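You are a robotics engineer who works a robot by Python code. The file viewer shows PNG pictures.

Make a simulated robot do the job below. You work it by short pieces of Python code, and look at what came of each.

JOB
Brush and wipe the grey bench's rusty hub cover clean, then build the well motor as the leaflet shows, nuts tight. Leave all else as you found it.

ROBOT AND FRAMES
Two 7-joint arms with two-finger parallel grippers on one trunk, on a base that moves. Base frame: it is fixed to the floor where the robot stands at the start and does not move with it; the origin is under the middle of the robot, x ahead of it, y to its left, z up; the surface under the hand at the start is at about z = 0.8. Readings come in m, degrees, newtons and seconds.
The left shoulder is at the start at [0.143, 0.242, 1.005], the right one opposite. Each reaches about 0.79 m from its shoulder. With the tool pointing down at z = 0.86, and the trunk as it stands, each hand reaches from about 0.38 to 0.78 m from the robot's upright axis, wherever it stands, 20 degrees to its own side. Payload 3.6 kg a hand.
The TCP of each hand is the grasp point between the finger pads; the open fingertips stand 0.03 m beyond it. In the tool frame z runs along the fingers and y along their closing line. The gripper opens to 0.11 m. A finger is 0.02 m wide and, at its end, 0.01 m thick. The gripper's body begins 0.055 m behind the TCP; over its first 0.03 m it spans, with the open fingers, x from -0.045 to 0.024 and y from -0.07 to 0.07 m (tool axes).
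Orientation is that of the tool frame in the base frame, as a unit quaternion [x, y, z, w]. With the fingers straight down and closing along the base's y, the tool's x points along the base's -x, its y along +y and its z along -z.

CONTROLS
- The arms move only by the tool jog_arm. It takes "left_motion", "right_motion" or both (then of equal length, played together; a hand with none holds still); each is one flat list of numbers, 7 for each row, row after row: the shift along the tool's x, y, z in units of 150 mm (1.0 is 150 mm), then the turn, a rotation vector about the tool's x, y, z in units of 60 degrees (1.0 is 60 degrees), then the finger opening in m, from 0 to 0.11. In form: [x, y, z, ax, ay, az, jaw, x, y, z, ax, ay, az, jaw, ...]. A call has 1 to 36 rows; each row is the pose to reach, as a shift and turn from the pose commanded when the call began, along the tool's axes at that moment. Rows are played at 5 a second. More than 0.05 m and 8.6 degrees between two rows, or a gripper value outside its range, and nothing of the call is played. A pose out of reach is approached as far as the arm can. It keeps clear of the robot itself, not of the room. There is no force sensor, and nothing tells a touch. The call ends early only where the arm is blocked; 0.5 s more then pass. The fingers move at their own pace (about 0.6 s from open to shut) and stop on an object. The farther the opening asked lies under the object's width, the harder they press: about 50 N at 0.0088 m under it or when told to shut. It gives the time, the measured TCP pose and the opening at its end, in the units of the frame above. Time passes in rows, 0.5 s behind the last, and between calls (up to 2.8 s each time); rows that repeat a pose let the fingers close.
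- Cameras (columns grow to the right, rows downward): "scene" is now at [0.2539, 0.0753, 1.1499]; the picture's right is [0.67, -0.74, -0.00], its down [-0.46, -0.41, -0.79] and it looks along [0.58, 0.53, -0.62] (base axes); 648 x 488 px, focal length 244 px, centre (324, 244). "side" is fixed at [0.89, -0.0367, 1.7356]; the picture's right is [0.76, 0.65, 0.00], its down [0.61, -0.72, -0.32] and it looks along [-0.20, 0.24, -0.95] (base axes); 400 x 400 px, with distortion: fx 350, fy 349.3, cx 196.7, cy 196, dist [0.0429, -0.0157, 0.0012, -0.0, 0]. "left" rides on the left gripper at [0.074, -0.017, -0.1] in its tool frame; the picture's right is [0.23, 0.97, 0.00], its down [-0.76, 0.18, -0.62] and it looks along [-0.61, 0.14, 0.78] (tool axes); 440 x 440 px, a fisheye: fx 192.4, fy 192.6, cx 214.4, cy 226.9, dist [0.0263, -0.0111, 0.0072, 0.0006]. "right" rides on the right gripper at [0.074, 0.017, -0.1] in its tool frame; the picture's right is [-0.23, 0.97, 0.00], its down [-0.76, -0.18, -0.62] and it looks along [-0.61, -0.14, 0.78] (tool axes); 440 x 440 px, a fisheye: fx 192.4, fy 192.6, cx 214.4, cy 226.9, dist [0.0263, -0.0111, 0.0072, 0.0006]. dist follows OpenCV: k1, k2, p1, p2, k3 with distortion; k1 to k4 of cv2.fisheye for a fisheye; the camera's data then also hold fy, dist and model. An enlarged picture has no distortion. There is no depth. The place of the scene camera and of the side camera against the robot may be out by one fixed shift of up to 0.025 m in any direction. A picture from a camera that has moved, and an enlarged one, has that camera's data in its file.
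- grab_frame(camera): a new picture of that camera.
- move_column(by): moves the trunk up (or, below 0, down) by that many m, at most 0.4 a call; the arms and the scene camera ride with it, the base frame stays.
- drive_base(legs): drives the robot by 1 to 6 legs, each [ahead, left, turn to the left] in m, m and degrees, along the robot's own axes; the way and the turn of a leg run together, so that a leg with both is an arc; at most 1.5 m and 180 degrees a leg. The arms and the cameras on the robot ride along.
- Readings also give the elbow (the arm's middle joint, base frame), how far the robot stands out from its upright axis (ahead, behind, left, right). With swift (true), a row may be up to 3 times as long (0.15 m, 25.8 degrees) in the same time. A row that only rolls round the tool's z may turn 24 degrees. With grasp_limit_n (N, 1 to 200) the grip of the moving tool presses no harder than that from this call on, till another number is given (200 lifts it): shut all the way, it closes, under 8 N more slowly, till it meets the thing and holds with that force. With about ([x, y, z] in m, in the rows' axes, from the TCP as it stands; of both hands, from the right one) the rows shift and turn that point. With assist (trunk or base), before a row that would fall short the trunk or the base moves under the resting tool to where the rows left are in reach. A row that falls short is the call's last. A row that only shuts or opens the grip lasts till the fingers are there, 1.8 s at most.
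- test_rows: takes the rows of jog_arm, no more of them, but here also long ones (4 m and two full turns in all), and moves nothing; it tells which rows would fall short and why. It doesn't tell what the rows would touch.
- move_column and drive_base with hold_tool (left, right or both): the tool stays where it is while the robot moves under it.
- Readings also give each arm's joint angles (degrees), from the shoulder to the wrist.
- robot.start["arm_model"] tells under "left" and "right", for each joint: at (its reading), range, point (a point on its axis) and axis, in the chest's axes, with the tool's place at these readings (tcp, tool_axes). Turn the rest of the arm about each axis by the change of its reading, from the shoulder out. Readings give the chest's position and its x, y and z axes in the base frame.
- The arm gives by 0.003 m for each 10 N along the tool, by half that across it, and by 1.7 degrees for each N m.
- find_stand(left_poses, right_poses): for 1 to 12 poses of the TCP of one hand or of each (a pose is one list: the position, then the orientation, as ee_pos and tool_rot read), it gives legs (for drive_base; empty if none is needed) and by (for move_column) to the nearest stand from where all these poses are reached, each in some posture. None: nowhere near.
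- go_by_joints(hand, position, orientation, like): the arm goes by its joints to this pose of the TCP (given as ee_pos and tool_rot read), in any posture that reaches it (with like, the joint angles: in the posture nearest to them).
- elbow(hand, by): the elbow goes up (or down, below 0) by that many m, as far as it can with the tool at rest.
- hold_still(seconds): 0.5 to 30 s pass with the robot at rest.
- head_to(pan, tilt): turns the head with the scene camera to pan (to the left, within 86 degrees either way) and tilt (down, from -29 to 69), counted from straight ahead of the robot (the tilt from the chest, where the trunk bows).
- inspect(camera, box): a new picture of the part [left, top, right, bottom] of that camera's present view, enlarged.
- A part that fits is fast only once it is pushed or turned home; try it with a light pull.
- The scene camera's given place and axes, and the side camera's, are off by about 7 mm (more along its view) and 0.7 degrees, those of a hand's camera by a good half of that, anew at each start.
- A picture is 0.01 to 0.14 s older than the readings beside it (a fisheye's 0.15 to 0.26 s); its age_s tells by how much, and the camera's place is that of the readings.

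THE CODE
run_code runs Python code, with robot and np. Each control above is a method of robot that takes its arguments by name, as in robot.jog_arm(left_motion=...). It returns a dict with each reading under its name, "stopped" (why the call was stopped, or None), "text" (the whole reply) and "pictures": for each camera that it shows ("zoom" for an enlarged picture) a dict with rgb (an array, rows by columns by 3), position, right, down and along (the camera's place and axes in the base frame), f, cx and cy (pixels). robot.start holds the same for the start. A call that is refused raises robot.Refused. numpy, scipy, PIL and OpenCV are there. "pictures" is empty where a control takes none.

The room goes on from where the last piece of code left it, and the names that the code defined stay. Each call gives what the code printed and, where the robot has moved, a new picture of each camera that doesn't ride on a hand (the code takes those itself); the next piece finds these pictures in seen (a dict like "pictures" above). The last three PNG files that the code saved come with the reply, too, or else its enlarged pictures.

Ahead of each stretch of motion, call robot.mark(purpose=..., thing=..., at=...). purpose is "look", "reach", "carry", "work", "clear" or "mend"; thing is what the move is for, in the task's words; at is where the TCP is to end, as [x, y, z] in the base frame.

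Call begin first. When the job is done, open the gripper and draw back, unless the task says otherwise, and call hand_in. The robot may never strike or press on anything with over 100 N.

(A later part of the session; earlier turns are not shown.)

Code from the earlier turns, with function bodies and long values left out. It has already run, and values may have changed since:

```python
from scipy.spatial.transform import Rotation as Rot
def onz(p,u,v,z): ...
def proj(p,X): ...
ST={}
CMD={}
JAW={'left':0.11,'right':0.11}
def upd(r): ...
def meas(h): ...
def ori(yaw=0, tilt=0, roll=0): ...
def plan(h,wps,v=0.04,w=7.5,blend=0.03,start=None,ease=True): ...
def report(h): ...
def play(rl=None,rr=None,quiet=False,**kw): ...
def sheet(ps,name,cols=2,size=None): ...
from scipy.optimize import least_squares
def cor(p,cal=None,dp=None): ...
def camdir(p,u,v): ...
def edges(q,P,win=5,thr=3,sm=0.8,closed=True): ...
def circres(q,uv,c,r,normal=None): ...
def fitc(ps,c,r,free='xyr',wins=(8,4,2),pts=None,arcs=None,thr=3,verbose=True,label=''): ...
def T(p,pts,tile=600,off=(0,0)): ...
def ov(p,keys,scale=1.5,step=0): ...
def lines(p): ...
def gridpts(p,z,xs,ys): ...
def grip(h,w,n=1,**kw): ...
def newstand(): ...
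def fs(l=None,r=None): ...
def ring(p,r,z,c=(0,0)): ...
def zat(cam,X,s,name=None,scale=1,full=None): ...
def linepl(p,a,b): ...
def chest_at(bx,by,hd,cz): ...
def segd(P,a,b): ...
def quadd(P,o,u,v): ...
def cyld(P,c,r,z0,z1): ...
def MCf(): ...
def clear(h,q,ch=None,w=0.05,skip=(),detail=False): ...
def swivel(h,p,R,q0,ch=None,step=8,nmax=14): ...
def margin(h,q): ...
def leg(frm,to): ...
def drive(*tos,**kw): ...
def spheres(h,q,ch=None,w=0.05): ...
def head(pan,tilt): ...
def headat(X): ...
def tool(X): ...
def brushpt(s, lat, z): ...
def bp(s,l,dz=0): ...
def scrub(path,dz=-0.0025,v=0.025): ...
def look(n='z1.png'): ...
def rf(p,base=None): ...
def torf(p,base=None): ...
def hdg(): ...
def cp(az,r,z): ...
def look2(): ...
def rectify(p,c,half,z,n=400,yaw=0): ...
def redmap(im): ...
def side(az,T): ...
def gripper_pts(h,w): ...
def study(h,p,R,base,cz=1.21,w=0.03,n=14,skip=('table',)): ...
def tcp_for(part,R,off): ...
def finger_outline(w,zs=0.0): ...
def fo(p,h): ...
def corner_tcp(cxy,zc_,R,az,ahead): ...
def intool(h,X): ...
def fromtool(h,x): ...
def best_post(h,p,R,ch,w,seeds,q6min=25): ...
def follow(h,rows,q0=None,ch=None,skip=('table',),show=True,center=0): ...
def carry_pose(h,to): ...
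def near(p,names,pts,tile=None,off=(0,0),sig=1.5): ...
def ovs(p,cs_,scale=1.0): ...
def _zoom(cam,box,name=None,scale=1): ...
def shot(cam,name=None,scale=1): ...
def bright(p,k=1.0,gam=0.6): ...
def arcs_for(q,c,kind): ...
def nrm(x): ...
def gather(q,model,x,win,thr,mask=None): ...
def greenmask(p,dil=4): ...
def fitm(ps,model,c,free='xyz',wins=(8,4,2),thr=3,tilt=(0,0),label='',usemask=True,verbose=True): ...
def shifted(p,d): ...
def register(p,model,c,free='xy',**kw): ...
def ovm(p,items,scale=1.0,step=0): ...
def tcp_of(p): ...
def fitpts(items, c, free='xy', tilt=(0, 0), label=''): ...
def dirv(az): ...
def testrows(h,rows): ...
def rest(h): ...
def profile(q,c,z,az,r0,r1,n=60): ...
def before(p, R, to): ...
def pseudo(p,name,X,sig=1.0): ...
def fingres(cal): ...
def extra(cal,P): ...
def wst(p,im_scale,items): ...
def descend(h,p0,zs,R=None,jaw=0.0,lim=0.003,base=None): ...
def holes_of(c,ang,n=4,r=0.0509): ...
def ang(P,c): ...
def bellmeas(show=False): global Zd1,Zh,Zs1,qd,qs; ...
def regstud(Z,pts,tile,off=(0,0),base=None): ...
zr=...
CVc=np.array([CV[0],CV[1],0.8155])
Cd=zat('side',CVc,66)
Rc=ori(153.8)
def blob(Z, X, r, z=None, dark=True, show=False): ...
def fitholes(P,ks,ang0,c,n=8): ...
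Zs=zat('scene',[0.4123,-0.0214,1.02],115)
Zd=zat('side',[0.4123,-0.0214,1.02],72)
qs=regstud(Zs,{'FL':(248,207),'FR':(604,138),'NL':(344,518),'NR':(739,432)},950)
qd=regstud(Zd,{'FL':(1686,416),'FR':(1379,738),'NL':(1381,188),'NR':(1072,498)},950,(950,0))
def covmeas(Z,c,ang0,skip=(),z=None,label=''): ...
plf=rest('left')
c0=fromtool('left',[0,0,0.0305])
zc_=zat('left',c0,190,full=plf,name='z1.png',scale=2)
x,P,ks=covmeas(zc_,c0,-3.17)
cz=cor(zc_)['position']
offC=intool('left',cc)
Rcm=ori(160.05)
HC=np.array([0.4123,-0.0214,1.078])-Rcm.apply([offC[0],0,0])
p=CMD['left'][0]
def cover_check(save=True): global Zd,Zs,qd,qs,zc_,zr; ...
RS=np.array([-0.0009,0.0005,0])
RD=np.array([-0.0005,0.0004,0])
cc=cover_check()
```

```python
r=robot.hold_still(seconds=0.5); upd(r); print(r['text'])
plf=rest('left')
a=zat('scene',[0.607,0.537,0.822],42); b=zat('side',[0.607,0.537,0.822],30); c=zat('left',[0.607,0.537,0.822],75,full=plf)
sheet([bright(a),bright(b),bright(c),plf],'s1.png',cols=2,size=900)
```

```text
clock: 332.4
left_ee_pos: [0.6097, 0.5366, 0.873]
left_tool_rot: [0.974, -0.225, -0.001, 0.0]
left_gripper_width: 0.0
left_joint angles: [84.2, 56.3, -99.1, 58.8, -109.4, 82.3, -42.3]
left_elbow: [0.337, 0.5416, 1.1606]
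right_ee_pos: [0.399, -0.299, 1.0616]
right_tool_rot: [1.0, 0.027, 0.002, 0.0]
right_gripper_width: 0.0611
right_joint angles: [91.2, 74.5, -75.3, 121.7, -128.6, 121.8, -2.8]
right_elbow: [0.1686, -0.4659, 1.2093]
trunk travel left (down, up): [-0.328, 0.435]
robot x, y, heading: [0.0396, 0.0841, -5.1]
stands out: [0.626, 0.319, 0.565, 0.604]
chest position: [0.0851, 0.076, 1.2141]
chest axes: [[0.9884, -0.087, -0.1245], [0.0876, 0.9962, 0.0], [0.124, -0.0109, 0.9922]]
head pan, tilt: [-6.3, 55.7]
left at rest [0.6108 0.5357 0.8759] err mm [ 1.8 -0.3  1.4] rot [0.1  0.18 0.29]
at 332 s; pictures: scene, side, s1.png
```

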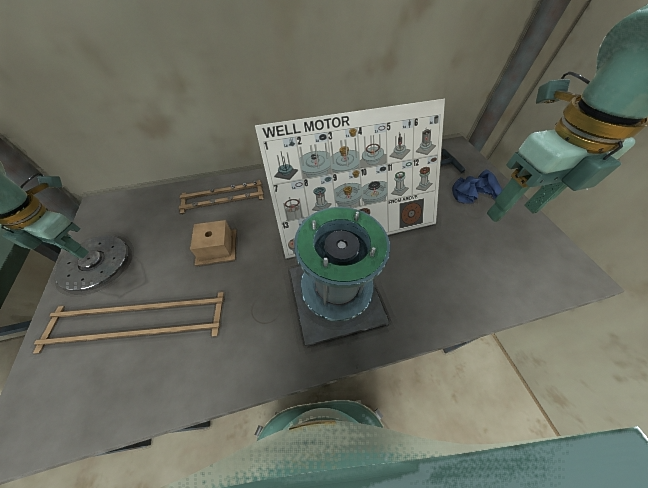

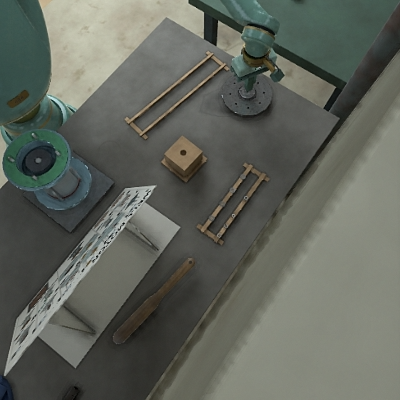

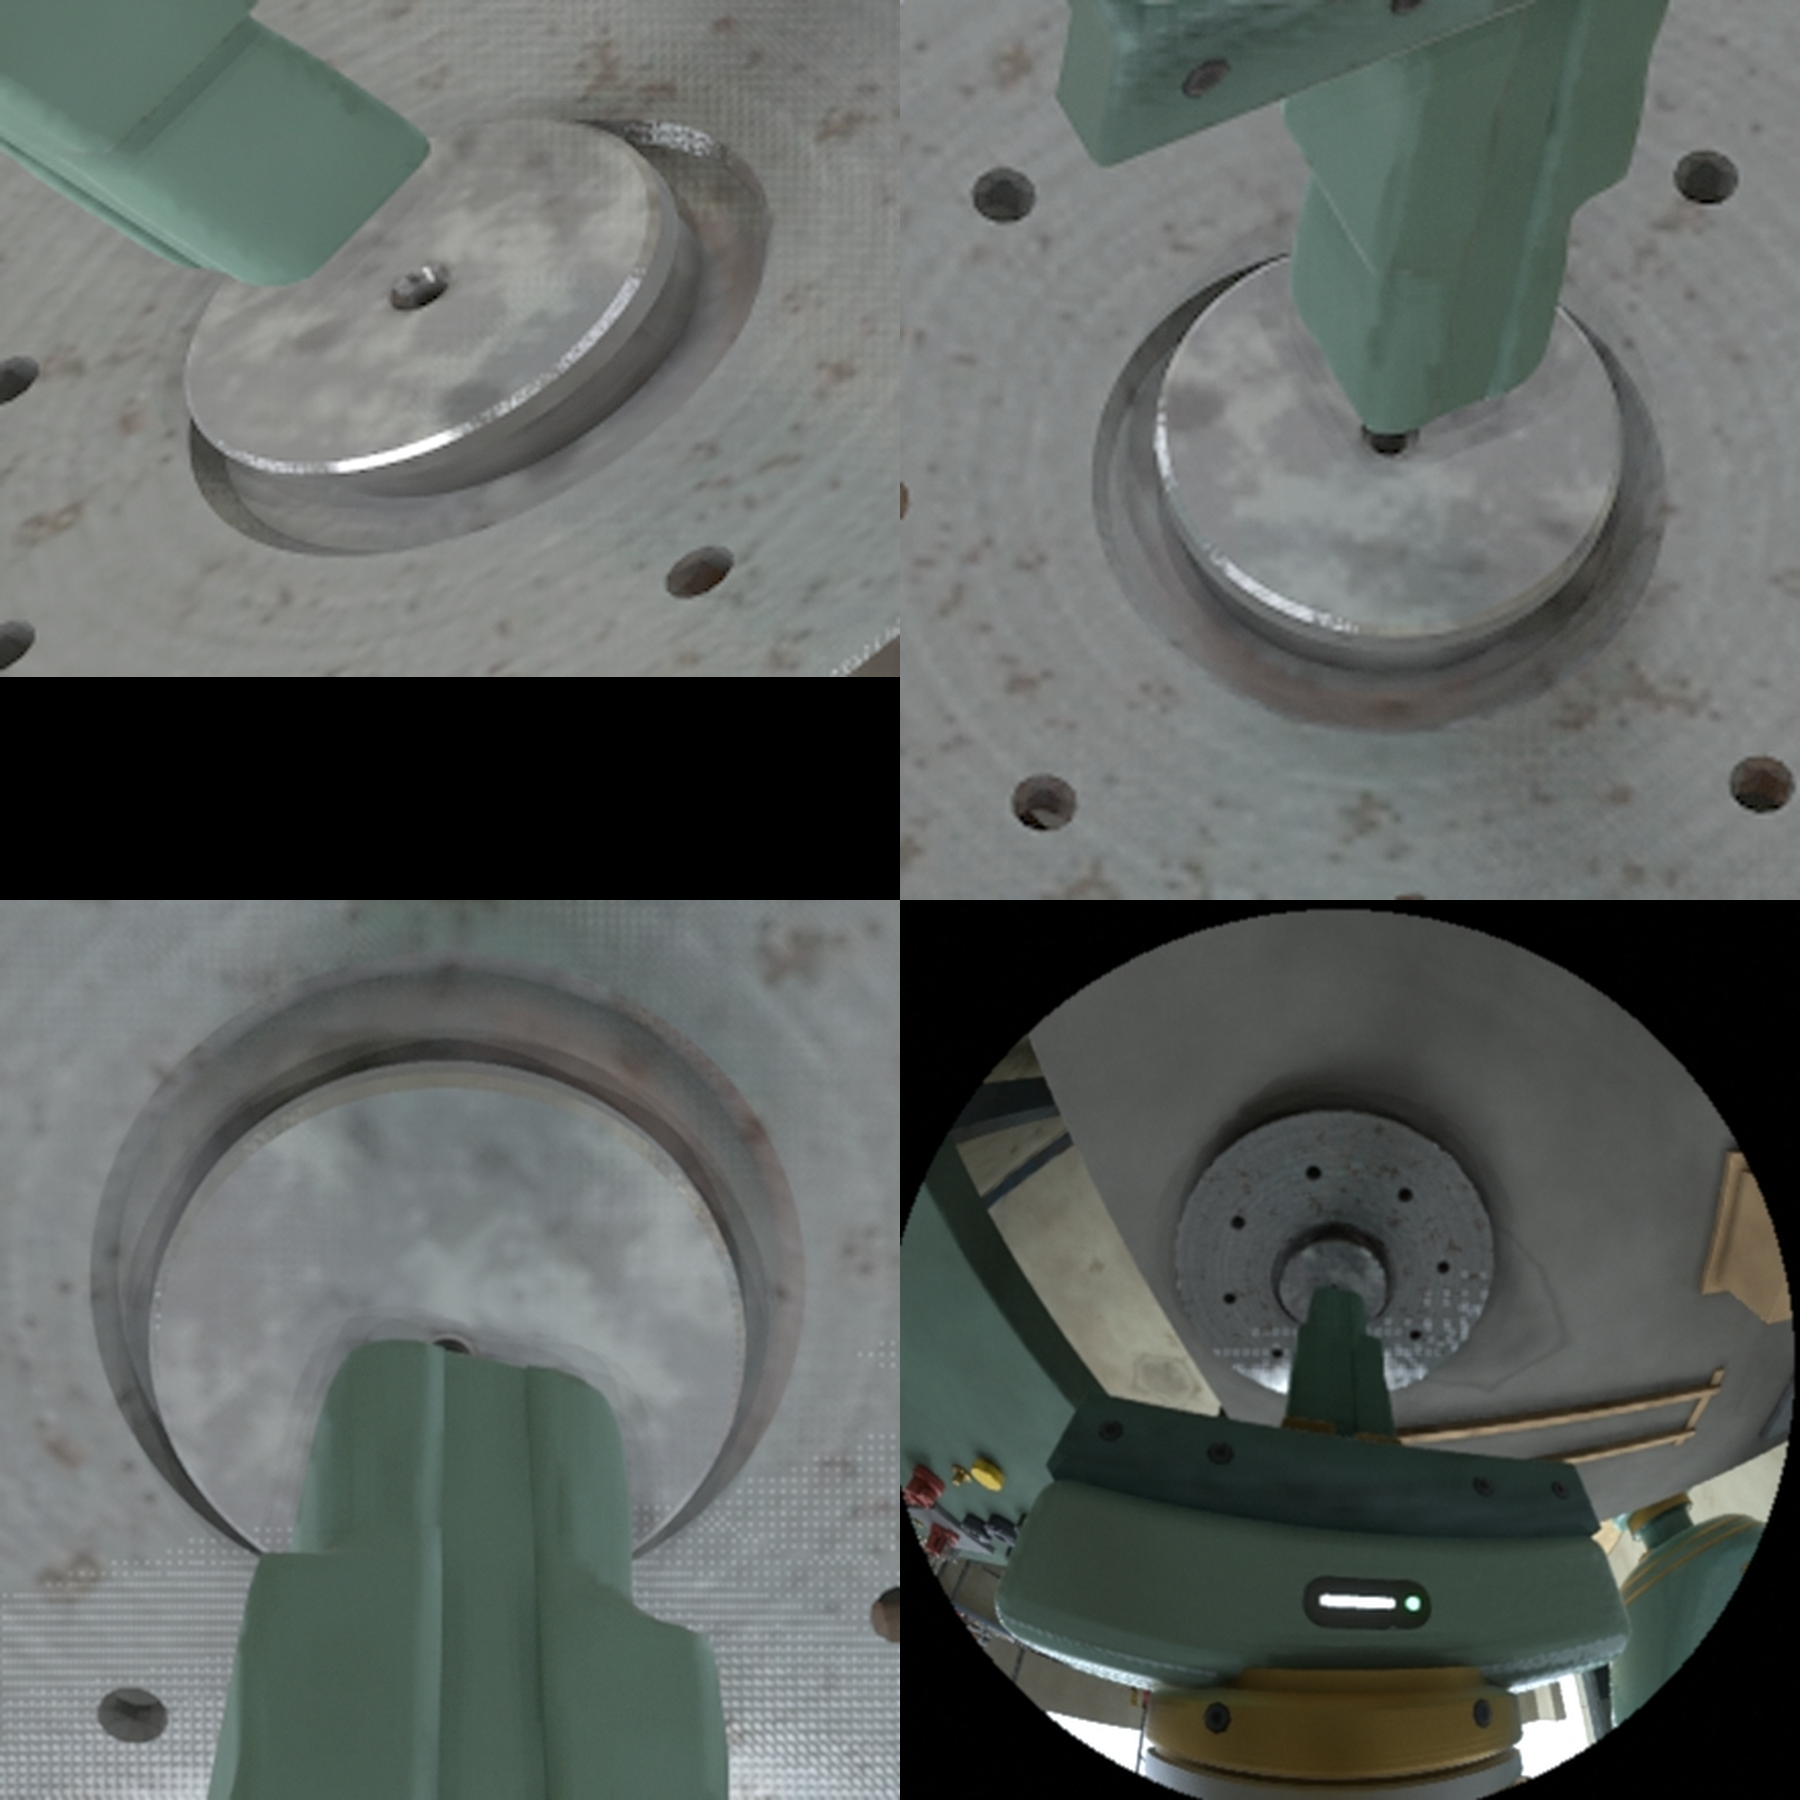

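```python
zc_=zat('left',[0.607,0.537,0.8155],150,full=plf)
x,P,ks=covmeas(zc_,np.array([0.608,0.536,0.8165]),-3.3)
cz=cor(zc_)['position']; cc=cz+(np.r_[x[:2],0.8165]-cz)*0.05085/x[3]; print(cc,cc-meas('left')[0])
q=cor(c)
def rad(Z,pts,off,z,c_): return np.round([np.linalg.norm(onz(Z,u,v,z)[:2]-c_[:2]) for u,v in T(Z,pts,900,off)],4)
for dz in (0.007,0.008,0.009,0.010,0.011):
    print(dz,rad(q,[(150,1335),(746,1335),(448,1087),(200,1470),(700,1470),(448,1061)],(0,900),cc[2]+dz,cc))
print('groove',rad(q,[(90,1290),(805,1290),(448,965)],(0,900),cc[2],cc))
Cd2=zat('side',CVc,66); covmeas(shifted(Cd2,RD),np.array([0.6063,0.5384,0.8155]),-3.2,label='side now'); covmeas(shifted(Cd,RD),np.array([0.6063,0.5384,0.8155]),-3.2,label='side before')
```

```text
holes [0, 1, 2, 3, 4, 5, 6, 7] c [0.6091 0.5366] ang -3.65 r 0.0515 res 1.24
[0.6101 0.5363 0.8185] [-0.0007  0.0006 -0.0573]
0.007 [0.0236 0.0234 0.0216 0.0231 0.0231 0.0235]
0.008 [0.0235 0.0233 0.022  0.0227 0.0227 0.0239]
0.009 [0.0234 0.0232 0.0224 0.0223 0.0223 0.0243]
0.01 [0.0233 0.0231 0.0228 0.0219 0.022  0.0247]
0.011 [0.0232 0.023  0.0232 0.0216 0.0216 0.025 ]
groove [0.0292 0.0288 0.028 ]
side now holes [0, 1, 3, 4, 5, 6, 7] c [0.6082 0.5386] ang -3.81 r 0.0508 res 0.08
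side before holes [0, 1, 2, 3, 4, 5, 6, 7] c [0.6064 0.5382] ang -3.16 r 0.0508 res 0.1
at 332 s; pictures: 798_zoom.png, 800_zoom.png
```

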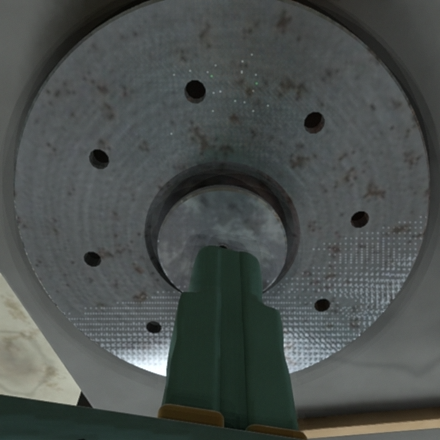

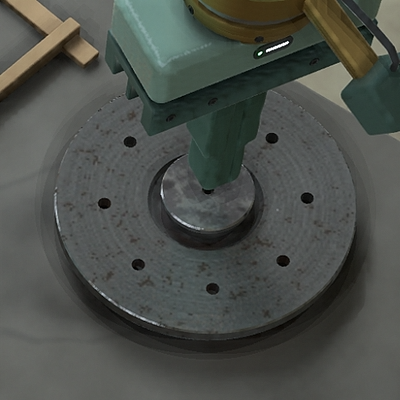

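```python
x,P,ks=covmeas(zc_,np.array([0.608,0.536,0.8165]),-3.7,skip=(3,))
cc=cz+(np.r_[x[:2],0.8165]-cz)*0.05085/x[3]; rel=cc-meas('left')[0]; print(cc,rel)
p=CMD['left'][0]+[rel[0],rel[1],rel[2]+0.0288]; print(p)
robot.mark(purpose='mend',thing='hub cover',at=[float(v) for v in p])
p0=CMD['left'][0]
r=play(rl=[(p0,Rc,0.03),(p+[0,0,0.024],Rc,0.056),(p+[0,0,0.017],Rc,0.057),(p+[0,0,0.008],Rc,0.057),(p+[0,0,0.002],Rc,0.056),(p,Rc,0.052)])
r=play(rl=[(p,Rc,0.0)]*3)
plf=rest('left'); c0=fromtool('left',[0,0,0.0297]); zc_=zat('left',c0,190,full=plf,name='z1.png',scale=2)
x,P,ks=covmeas(zc_,c0,-3.7,skip=(1,4))
cz=cor(zc_)['position']; cc=cz+(np.r_[x[:2],c0[2]]-cz)*0.05085/x[3]; print(cc,intool('left',cc))
a=zat('scene',[0.607,0.537,0.822],42); b=zat('side',[0.607,0.537,0.822],30)
sheet([bright(a),bright(b)],'s1.png',cols=2,size=900)
```

```text
holes [0, 1, 2, 4, 5, 6, 7] c [0.6092 0.5368] ang -3.89 r 0.0514 res 0.05
[0.6101 0.5366 0.8182] [-0.0007  0.0009 -0.0576]
[0.6083 0.5369 0.8457]
left t=334.0 pos [0.608  0.5362 0.8481] err mm [-0.3 -0.7  2.4] rot err [-0.03 -0.11  0.18] w 0.0519 q [80.5, 54.4, -98.2, 55.3, -107.8, 78.7, -42.6]
left t=335.0 pos [0.608  0.5362 0.8482] err mm [-0.3 -0.7  2.5] rot err [-0.   -0.    0.18] w 0.0459 q [80.5, 54.5, -98.2, 55.4, -107.8, 78.7, -42.6]
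left at rest [0.6089 0.5375 0.8484] err mm [0.7 0.6 2.7] rot [0.03 0.04 0.32]
 holes [0, 2, 3, 5, 6, 7] c [0.6101 0.5373] ang -3.92 r 0.0502 res 0.1
[0.6092 0.5375 0.817 ] [ 0.0002 -0.0002  0.0313]
at 335 s; pictures: scene, side, z1.png, s1.png
```

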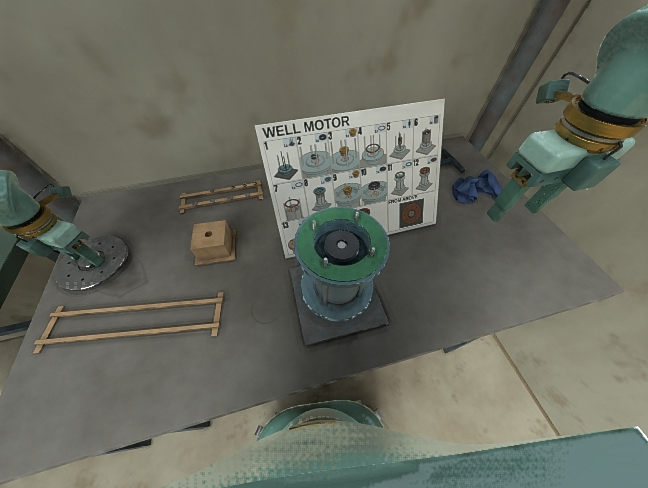

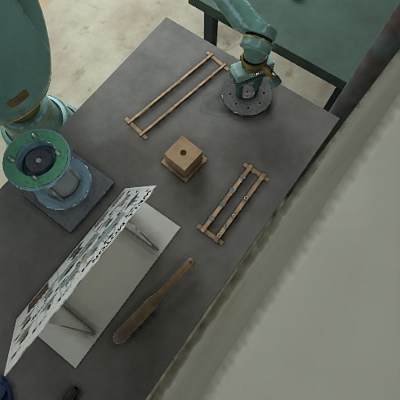

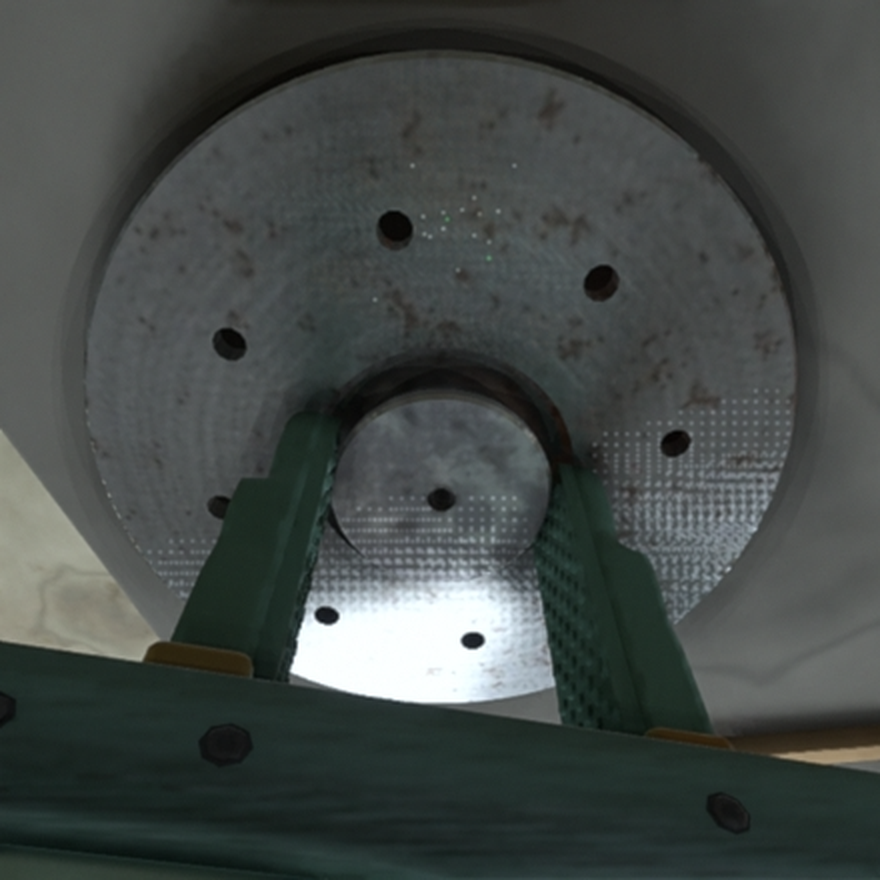

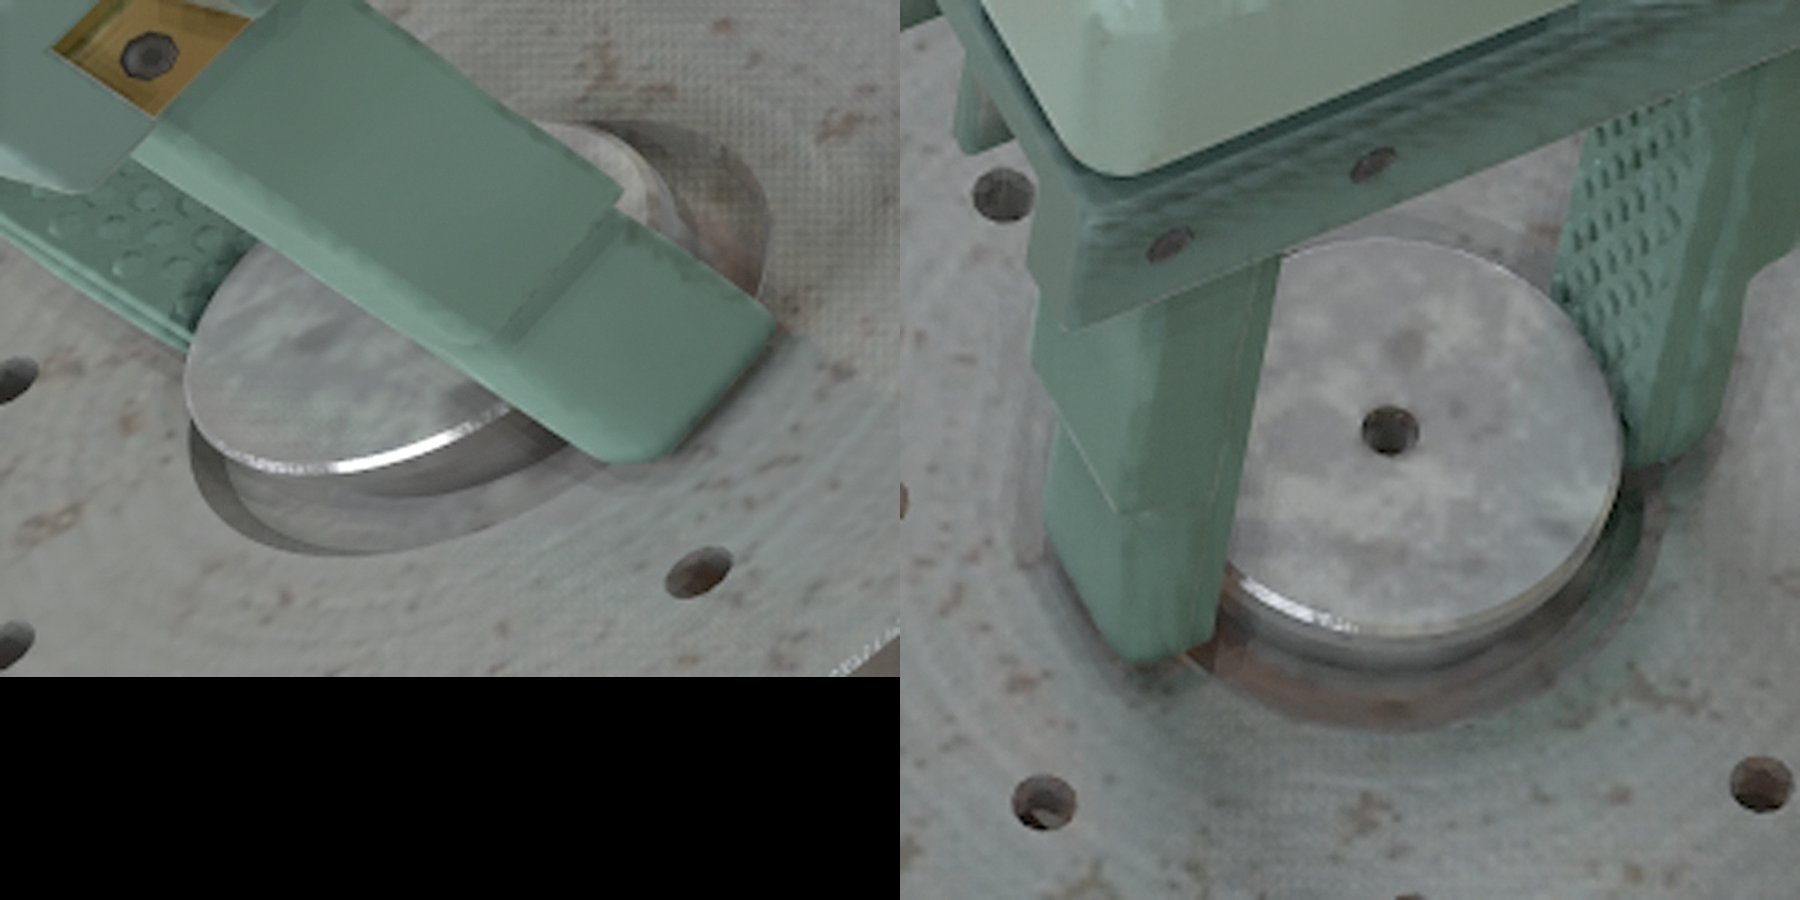

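```python
def covz(label=''):
    Zs_=zat('scene',[0.608,0.538,0.818],100); Zd_=zat('side',[0.608,0.538,0.818],66)
    out=[]
    for Z_,d_ in ((Zs_,RS),(Zd_,RD)):
        q_=shifted(Z_,d_); P=[];ks=[]
        for k,X in enumerate(holes_of(np.array([0.609,0.539,0.8175]),-3.85,8)):
            b=blob(q_,X,0.0045)
            if b is not None and 0.0055<b[1]<0.0078: P.append(b[0]); ks.append(k)
        x,e=fitholes(P,ks,-3.85,[0.609,0.539]); out.append((q_,x,ks))
    A=np.zeros((3,3)); b=np.zeros(3)
    for q_,x,ks in out:
        o=q_['position']; d=np.r_[x[:2],0.8175]-o; d/=np.linalg.norm(d); M=np.eye(3)-np.outer(d,d); A+=M; b+=M@o
    print(label,'cover',np.round(np.linalg.solve(A,b),4),[o[2] for o in out]); return Zs_,Zd_
z0=covz('before')
p=CMD['left'][0].copy()
r=play(rl=[(p+[0,0,z],Rc,0.0) for z in (0.004,0.008,0.011,0.013)])
z1=covz('lifted')
r=robot.hold_still(seconds=0.5); upd(r); report('left')
z2=covz('0.5 s later')
sheet([z0[0],z1[0],z2[0]],'s1.png',cols=3,size=620)
```

```text
before cover [0.6087 0.5377 0.8172] [[1, 2, 3, 4, 5, 6, 7], [0, 3, 4, 5, 6, 7]]
left t=336.3 pos [0.607  0.5373 0.8571] err mm [-1.3  0.4 -1.6] rot err [-0.09  0.14  0.18] w 0.0459 q [82.0, 55.6, -98.5, 57.4, -108.6, 80.2, -42.2]
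lifted cover [0.6086 0.5379 0.827 ] [[3, 4, 5, 6], [0, 4, 5, 6, 7]]
left t=336.8 pos [0.6075 0.5375 0.8573] err mm [-0.8  0.6 -1.4] rot err [-0.11  0.03  0.18] w 0.0459 q [82.0, 55.7, -98.5, 57.4, -108.6, 80.1, -42.2]
0.5 s later cover [0.6089 0.5359 0.8245] [[4, 5, 6], [0, 4, 5, 6, 7]]
at 337 s; pictures: scene, side, s1.png
```

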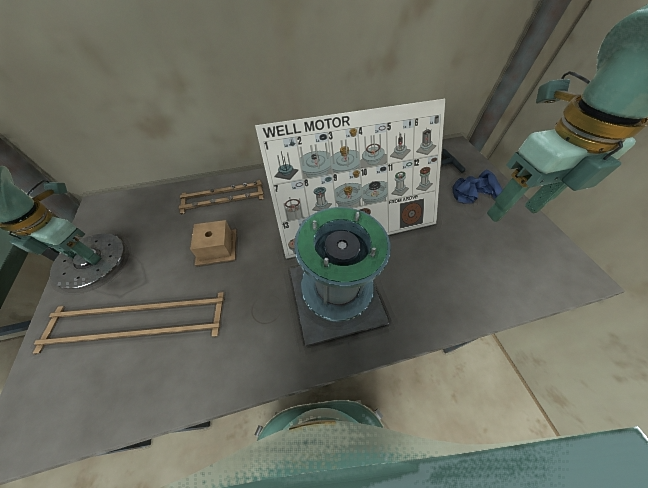

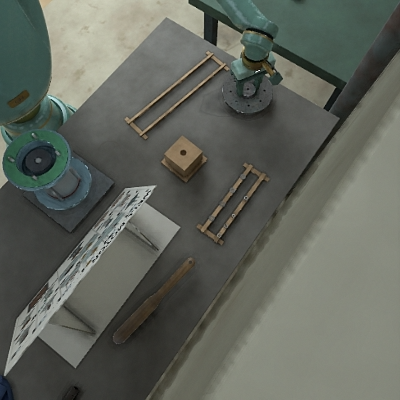

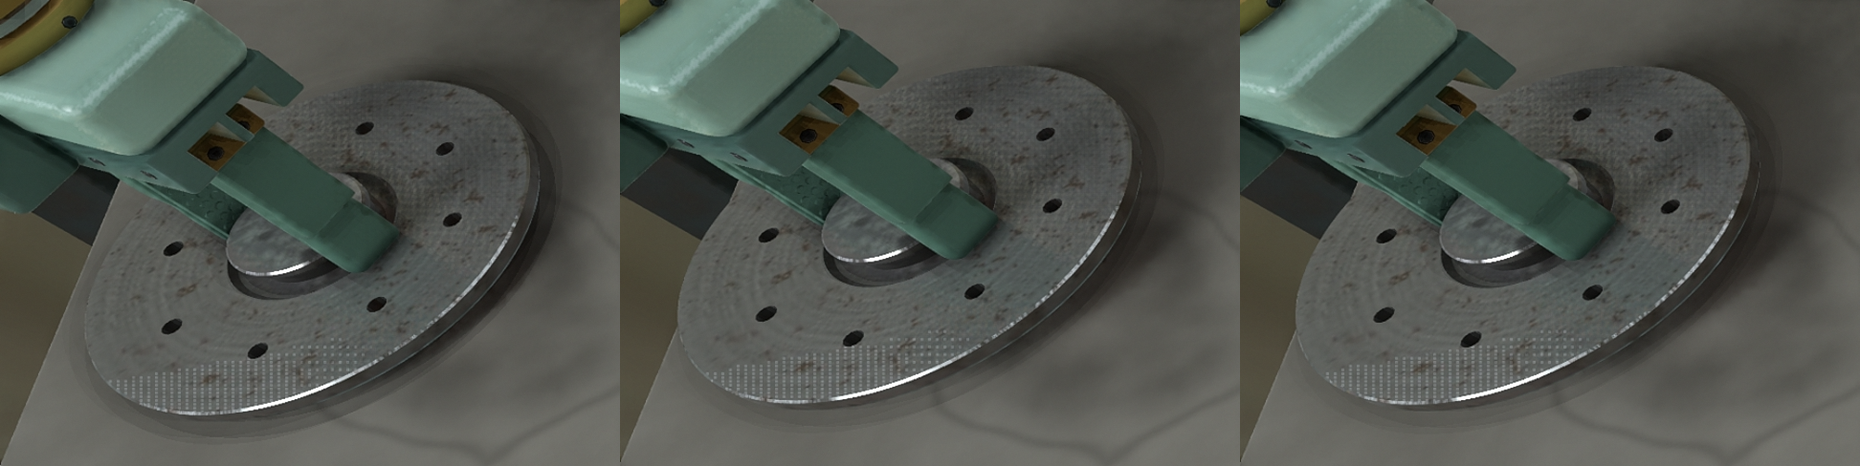

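```python
def inhand(label=''):
    global zc_
    plf=shot('left'); P_,R_=tcp_of(plf); ST['left_ee_pos']=list(P_); ST['left_tool_rot']=list(R_.as_quat())
    c0=fromtool('left',[0,0,0.0315]); zc_=zat('left',c0,190,full=plf)
    yaw=np.degrees(np.arctan2(*(-R_.apply([1,0,0]))[[1,0]]))%360
    q=cor(zc_); H=holes_of(c0,-3.9+yaw-154.1,8); obs=[];ks=[]
    for k in (0,2,3,5,6,7):
        b=blob(zc_,H[k],0.004)
        if b is not None and 0.0055<b[1]<0.0078: obs.append(proj(q,b[0])[0]); ks.append(k)
    def f(x):
        Rr=Rot.from_rotvec(np.radians([x[4],x[5],0])); return np.concatenate([proj(q,x[:3]+Rr.apply(0.05085*dirv(x[3]+45+45*k)))[0]-o for k,o in zip(ks,obs)])
    s=least_squares(f,np.r_[c0,-3.9+yaw-154.1,0,0],x_scale=[.001]*3+[1]*3)
    print(label,ST.get('clock'),'in tool mm',np.round(intool('left',s.x[:3])*1000,2),'ang-yaw %.2f'%(s.x[3]-yaw),'tilt',np.round(s.x[4:],2),ks,'res %.2f'%np.abs(s.fun).max()); return s.x
xa=inhand('now'); za=zc_
r=robot.hold_still(seconds=1.0); upd(r); report('left'); xb=inhand('+1'); zb=zc_
r=robot.hold_still(seconds=1.0); upd(r); report('left'); xb=inhand('+2')
sheet([za,zb,zc_],'s1.png',cols=3,size=620)
```

```text
now 336.8 in tool mm [ 0.25 -0.19 31.33] ang-yaw -158.07 tilt [-0.07 -0.13] [0, 2, 3, 5, 6, 7] res 0.12
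left t=337.8 pos [0.6076 0.5375 0.8572] err mm [-0.7  0.6 -1.5] rot err [-0.11  0.03  0.18] w 0.0459 q [82.0, 55.7, -98.5, 57.4, -108.6, 80.1, -42.2]
+1 337.8 in tool mm [ 0.24 -0.19 31.33] ang-yaw -158.08 tilt [-0.06 -0.13] [0, 2, 3, 5, 6, 7] res 0.12
left t=338.8 pos [0.6076 0.5375 0.8571] err mm [-0.7  0.6 -1.6] rot err [-0.11  0.03  0.18] w 0.0459 q [82.0, 55.7, -98.5, 57.4, -108.6, 80.1, -42.2]
+2 338.8 in tool mm [ 0.24 -0.19 31.34] ang-yaw -158.08 tilt [-0.06 -0.14] [0, 2, 3, 5, 6, 7] res 0.12
at 339 s; pictures: scene, side, s1.png
```

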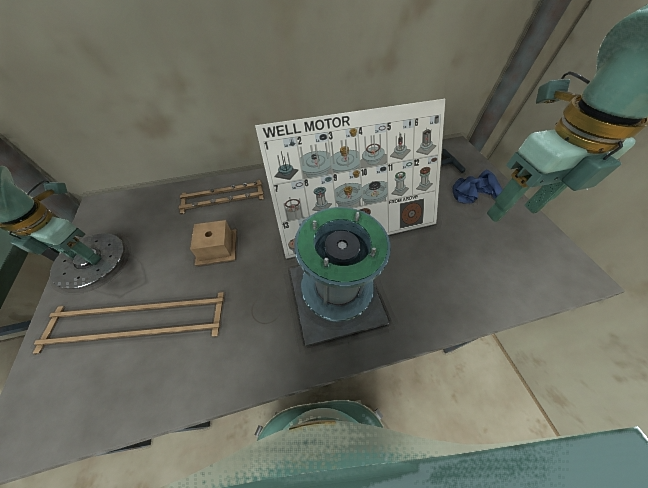

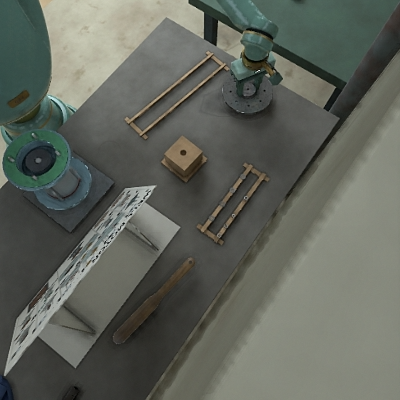

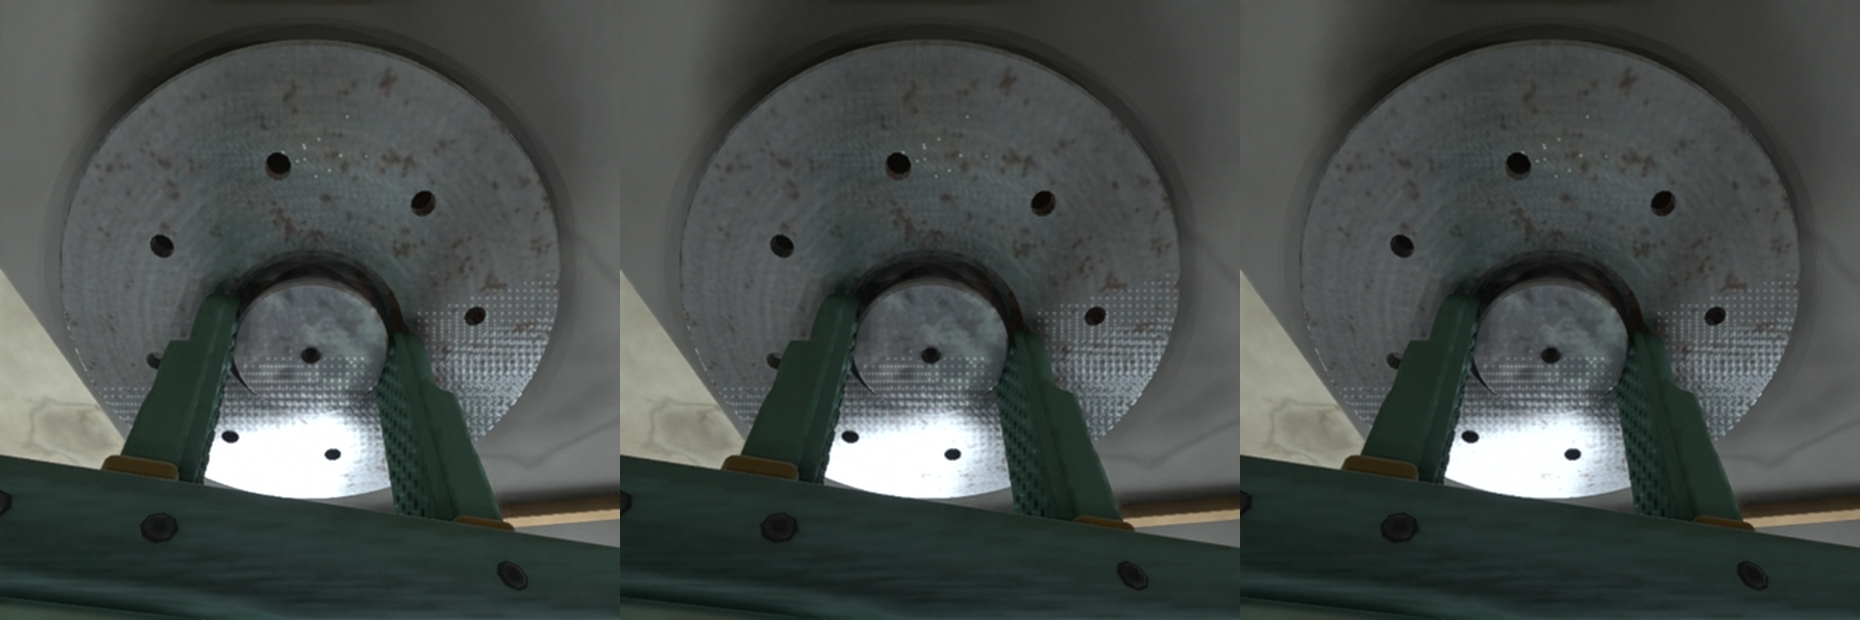

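```python
def smooth(h,wps,n,blend=0.05,ramp=0.3,start=None):
    # resample a path with smooth speed-up and slow-down
    d=plan(h,wps,v=0.001,w=0.3,blend=blend,ease=False,start=start); d=[((start or CMD[h])[0],(start or CMD[h])[1],JAW[h])]+d
    t=(np.arange(n)+0.5)/n; sp=np.minimum(1,np.minimum(t,1-t)/ramp); sp=0.5-0.5*np.cos(np.pi*sp); sp=sp+0.04
    s=np.cumsum(sp)/sp.sum()
    return [d[int(round(v*(len(d)-1)))] for v in s]
offC=np.array([0.00024,-0.0002,0.0313]); Rcm=ori(3.0+158.08-0.15)
HC=np.array([0.4123,-0.0214,1.077])
p=CMD['left'][0]
rl=smooth('left',[(p+[-0.02,-0.05,0.025],Rc,0.0)],7,ramp=0.45)
robot.mark(purpose='carry',thing='hub cover',at=[0.4123,-0.0214,1.053])
r=play(rl=rl); xa=inhand('low')
```

```text
left t=341.2 pos [0.5883 0.4868 0.883 ] err mm [ 0.  -0.1 -0.7] rot err [-0.11  0.03  0.18] w 0.0459 q [86.2, 59.9, -100.3, 75.1, -113.9, 82.4, -28.9]
low 341.2 in tool mm [ 0.3  -0.13 31.59] ang-yaw -158.26 tilt [-0.8  0.7] [2, 3, 5, 6, 7] res 0.43
at 341 s; pictures: scene, side, 836_zoom.png
```

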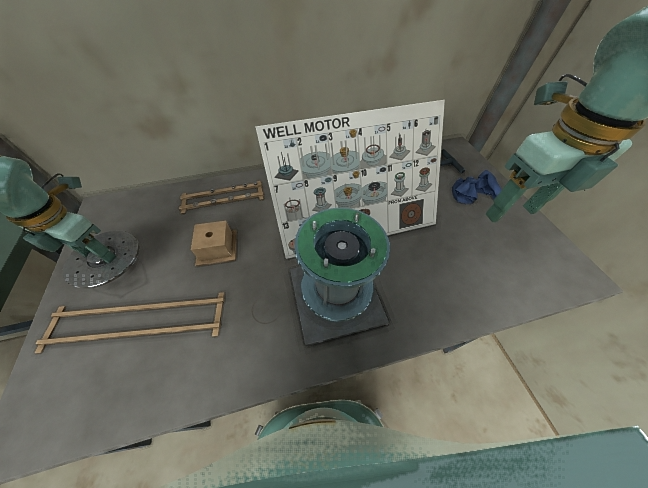

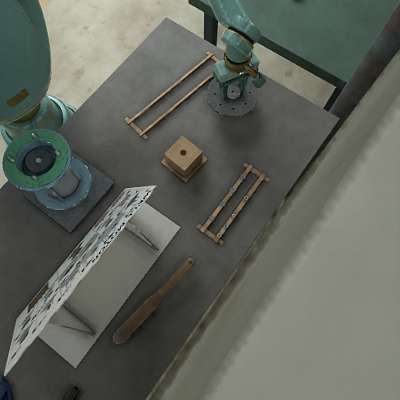

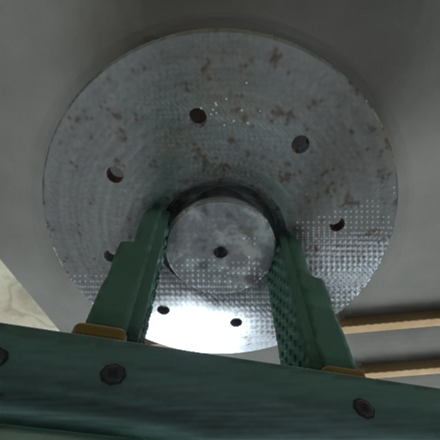

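```python
rl=smooth('left',[(np.array([0.47,0.26,1.03]),ori(157),0.0),(np.array([0.43,0.14,1.095]),ori(159.5),0.0),(HC+[0,0,0.016],Rcm,0.0),(HC,Rcm,0.0)],33,blend=0.05,ramp=0.22); rl+=[rl[-1]]
st=np.linalg.norm(np.diff([r_[0] for r_ in rl],axis=0),axis=1); print(np.round(st*1000))
for r_ in rl[18:]: print(np.round(r_[0],3))
follow('left',rl,skip=('table','cover'))
if testrows('left',rl):
    r=play(rl=rl)
    if ST['left_gripper_width']>0.04:
        xa=inhand('hover'); cc=xa[:3]
        Zs=zat('scene',cc-[0,0,0.01],125); Zd=zat('side',cc-[0,0,0.01],82); pr=rest('right'); zr=zat('right',cc-[0,0,0.015],80,full=pr)
        sheet([Zs,Zd,zc_,zr],'s1.png',cols=2,size=900)
```

```text
[ 3.  7. 12. 16. 21. 23. 24. 23. 24. 24. 23. 24. 24. 23. 24. 24. 24. 23. 24. 24. 22. 23. 24. 23. 24. 23. 21. 16.  9.  7.  3.  1.  0.]
[0.45  0.199 1.063]
[0.443 0.179 1.074]
[0.437 0.158 1.083]
[0.432 0.138 1.089]
[0.428 0.115 1.093]
[0.425 0.092 1.094]
[0.422 0.069 1.094]
[0.42  0.045 1.094]
[0.417 0.022 1.094]
[0.415 0.001 1.093]
[ 0.413 -0.014  1.093]
[ 0.412 -0.021  1.088]
[ 0.412 -0.021  1.081]
[ 0.412 -0.021  1.078]
[ 0.412 -0.021  1.077]
[ 0.412 -0.021  1.077]
end q [ 104.    2.  -87.   96. -120.  113.   44.] min margin 23 max err 0.0000 {'studs': (0.037, 0.191), 'stator': (0.069, 0.241), 'bell': (0.035, 0.207)}
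left every row is in reach
left t=349.0 pos [ 0.4131 -0.0234  1.0777] err mm [ 0.8 -2.   0.7] rot err [ 0.09 -0.13  0.07] w 0.0459 q [105.1, 1.3, -87.4, 95.9, -118.8, 112.5, 44.1]
hover 349.0 in tool mm [ 0.31 -0.16 31.12] ang-yaw -158.12 tilt [ 0.17 -0.01] [0, 2, 3, 5, 6, 7] res 0.29
right at rest [ 0.4002 -0.2989  1.061 ] err mm [0.2 1.1 1. ] rot [ 0.14 -0.21 -0.04]
at 349 s; pictures: scene, side, s1.png
```

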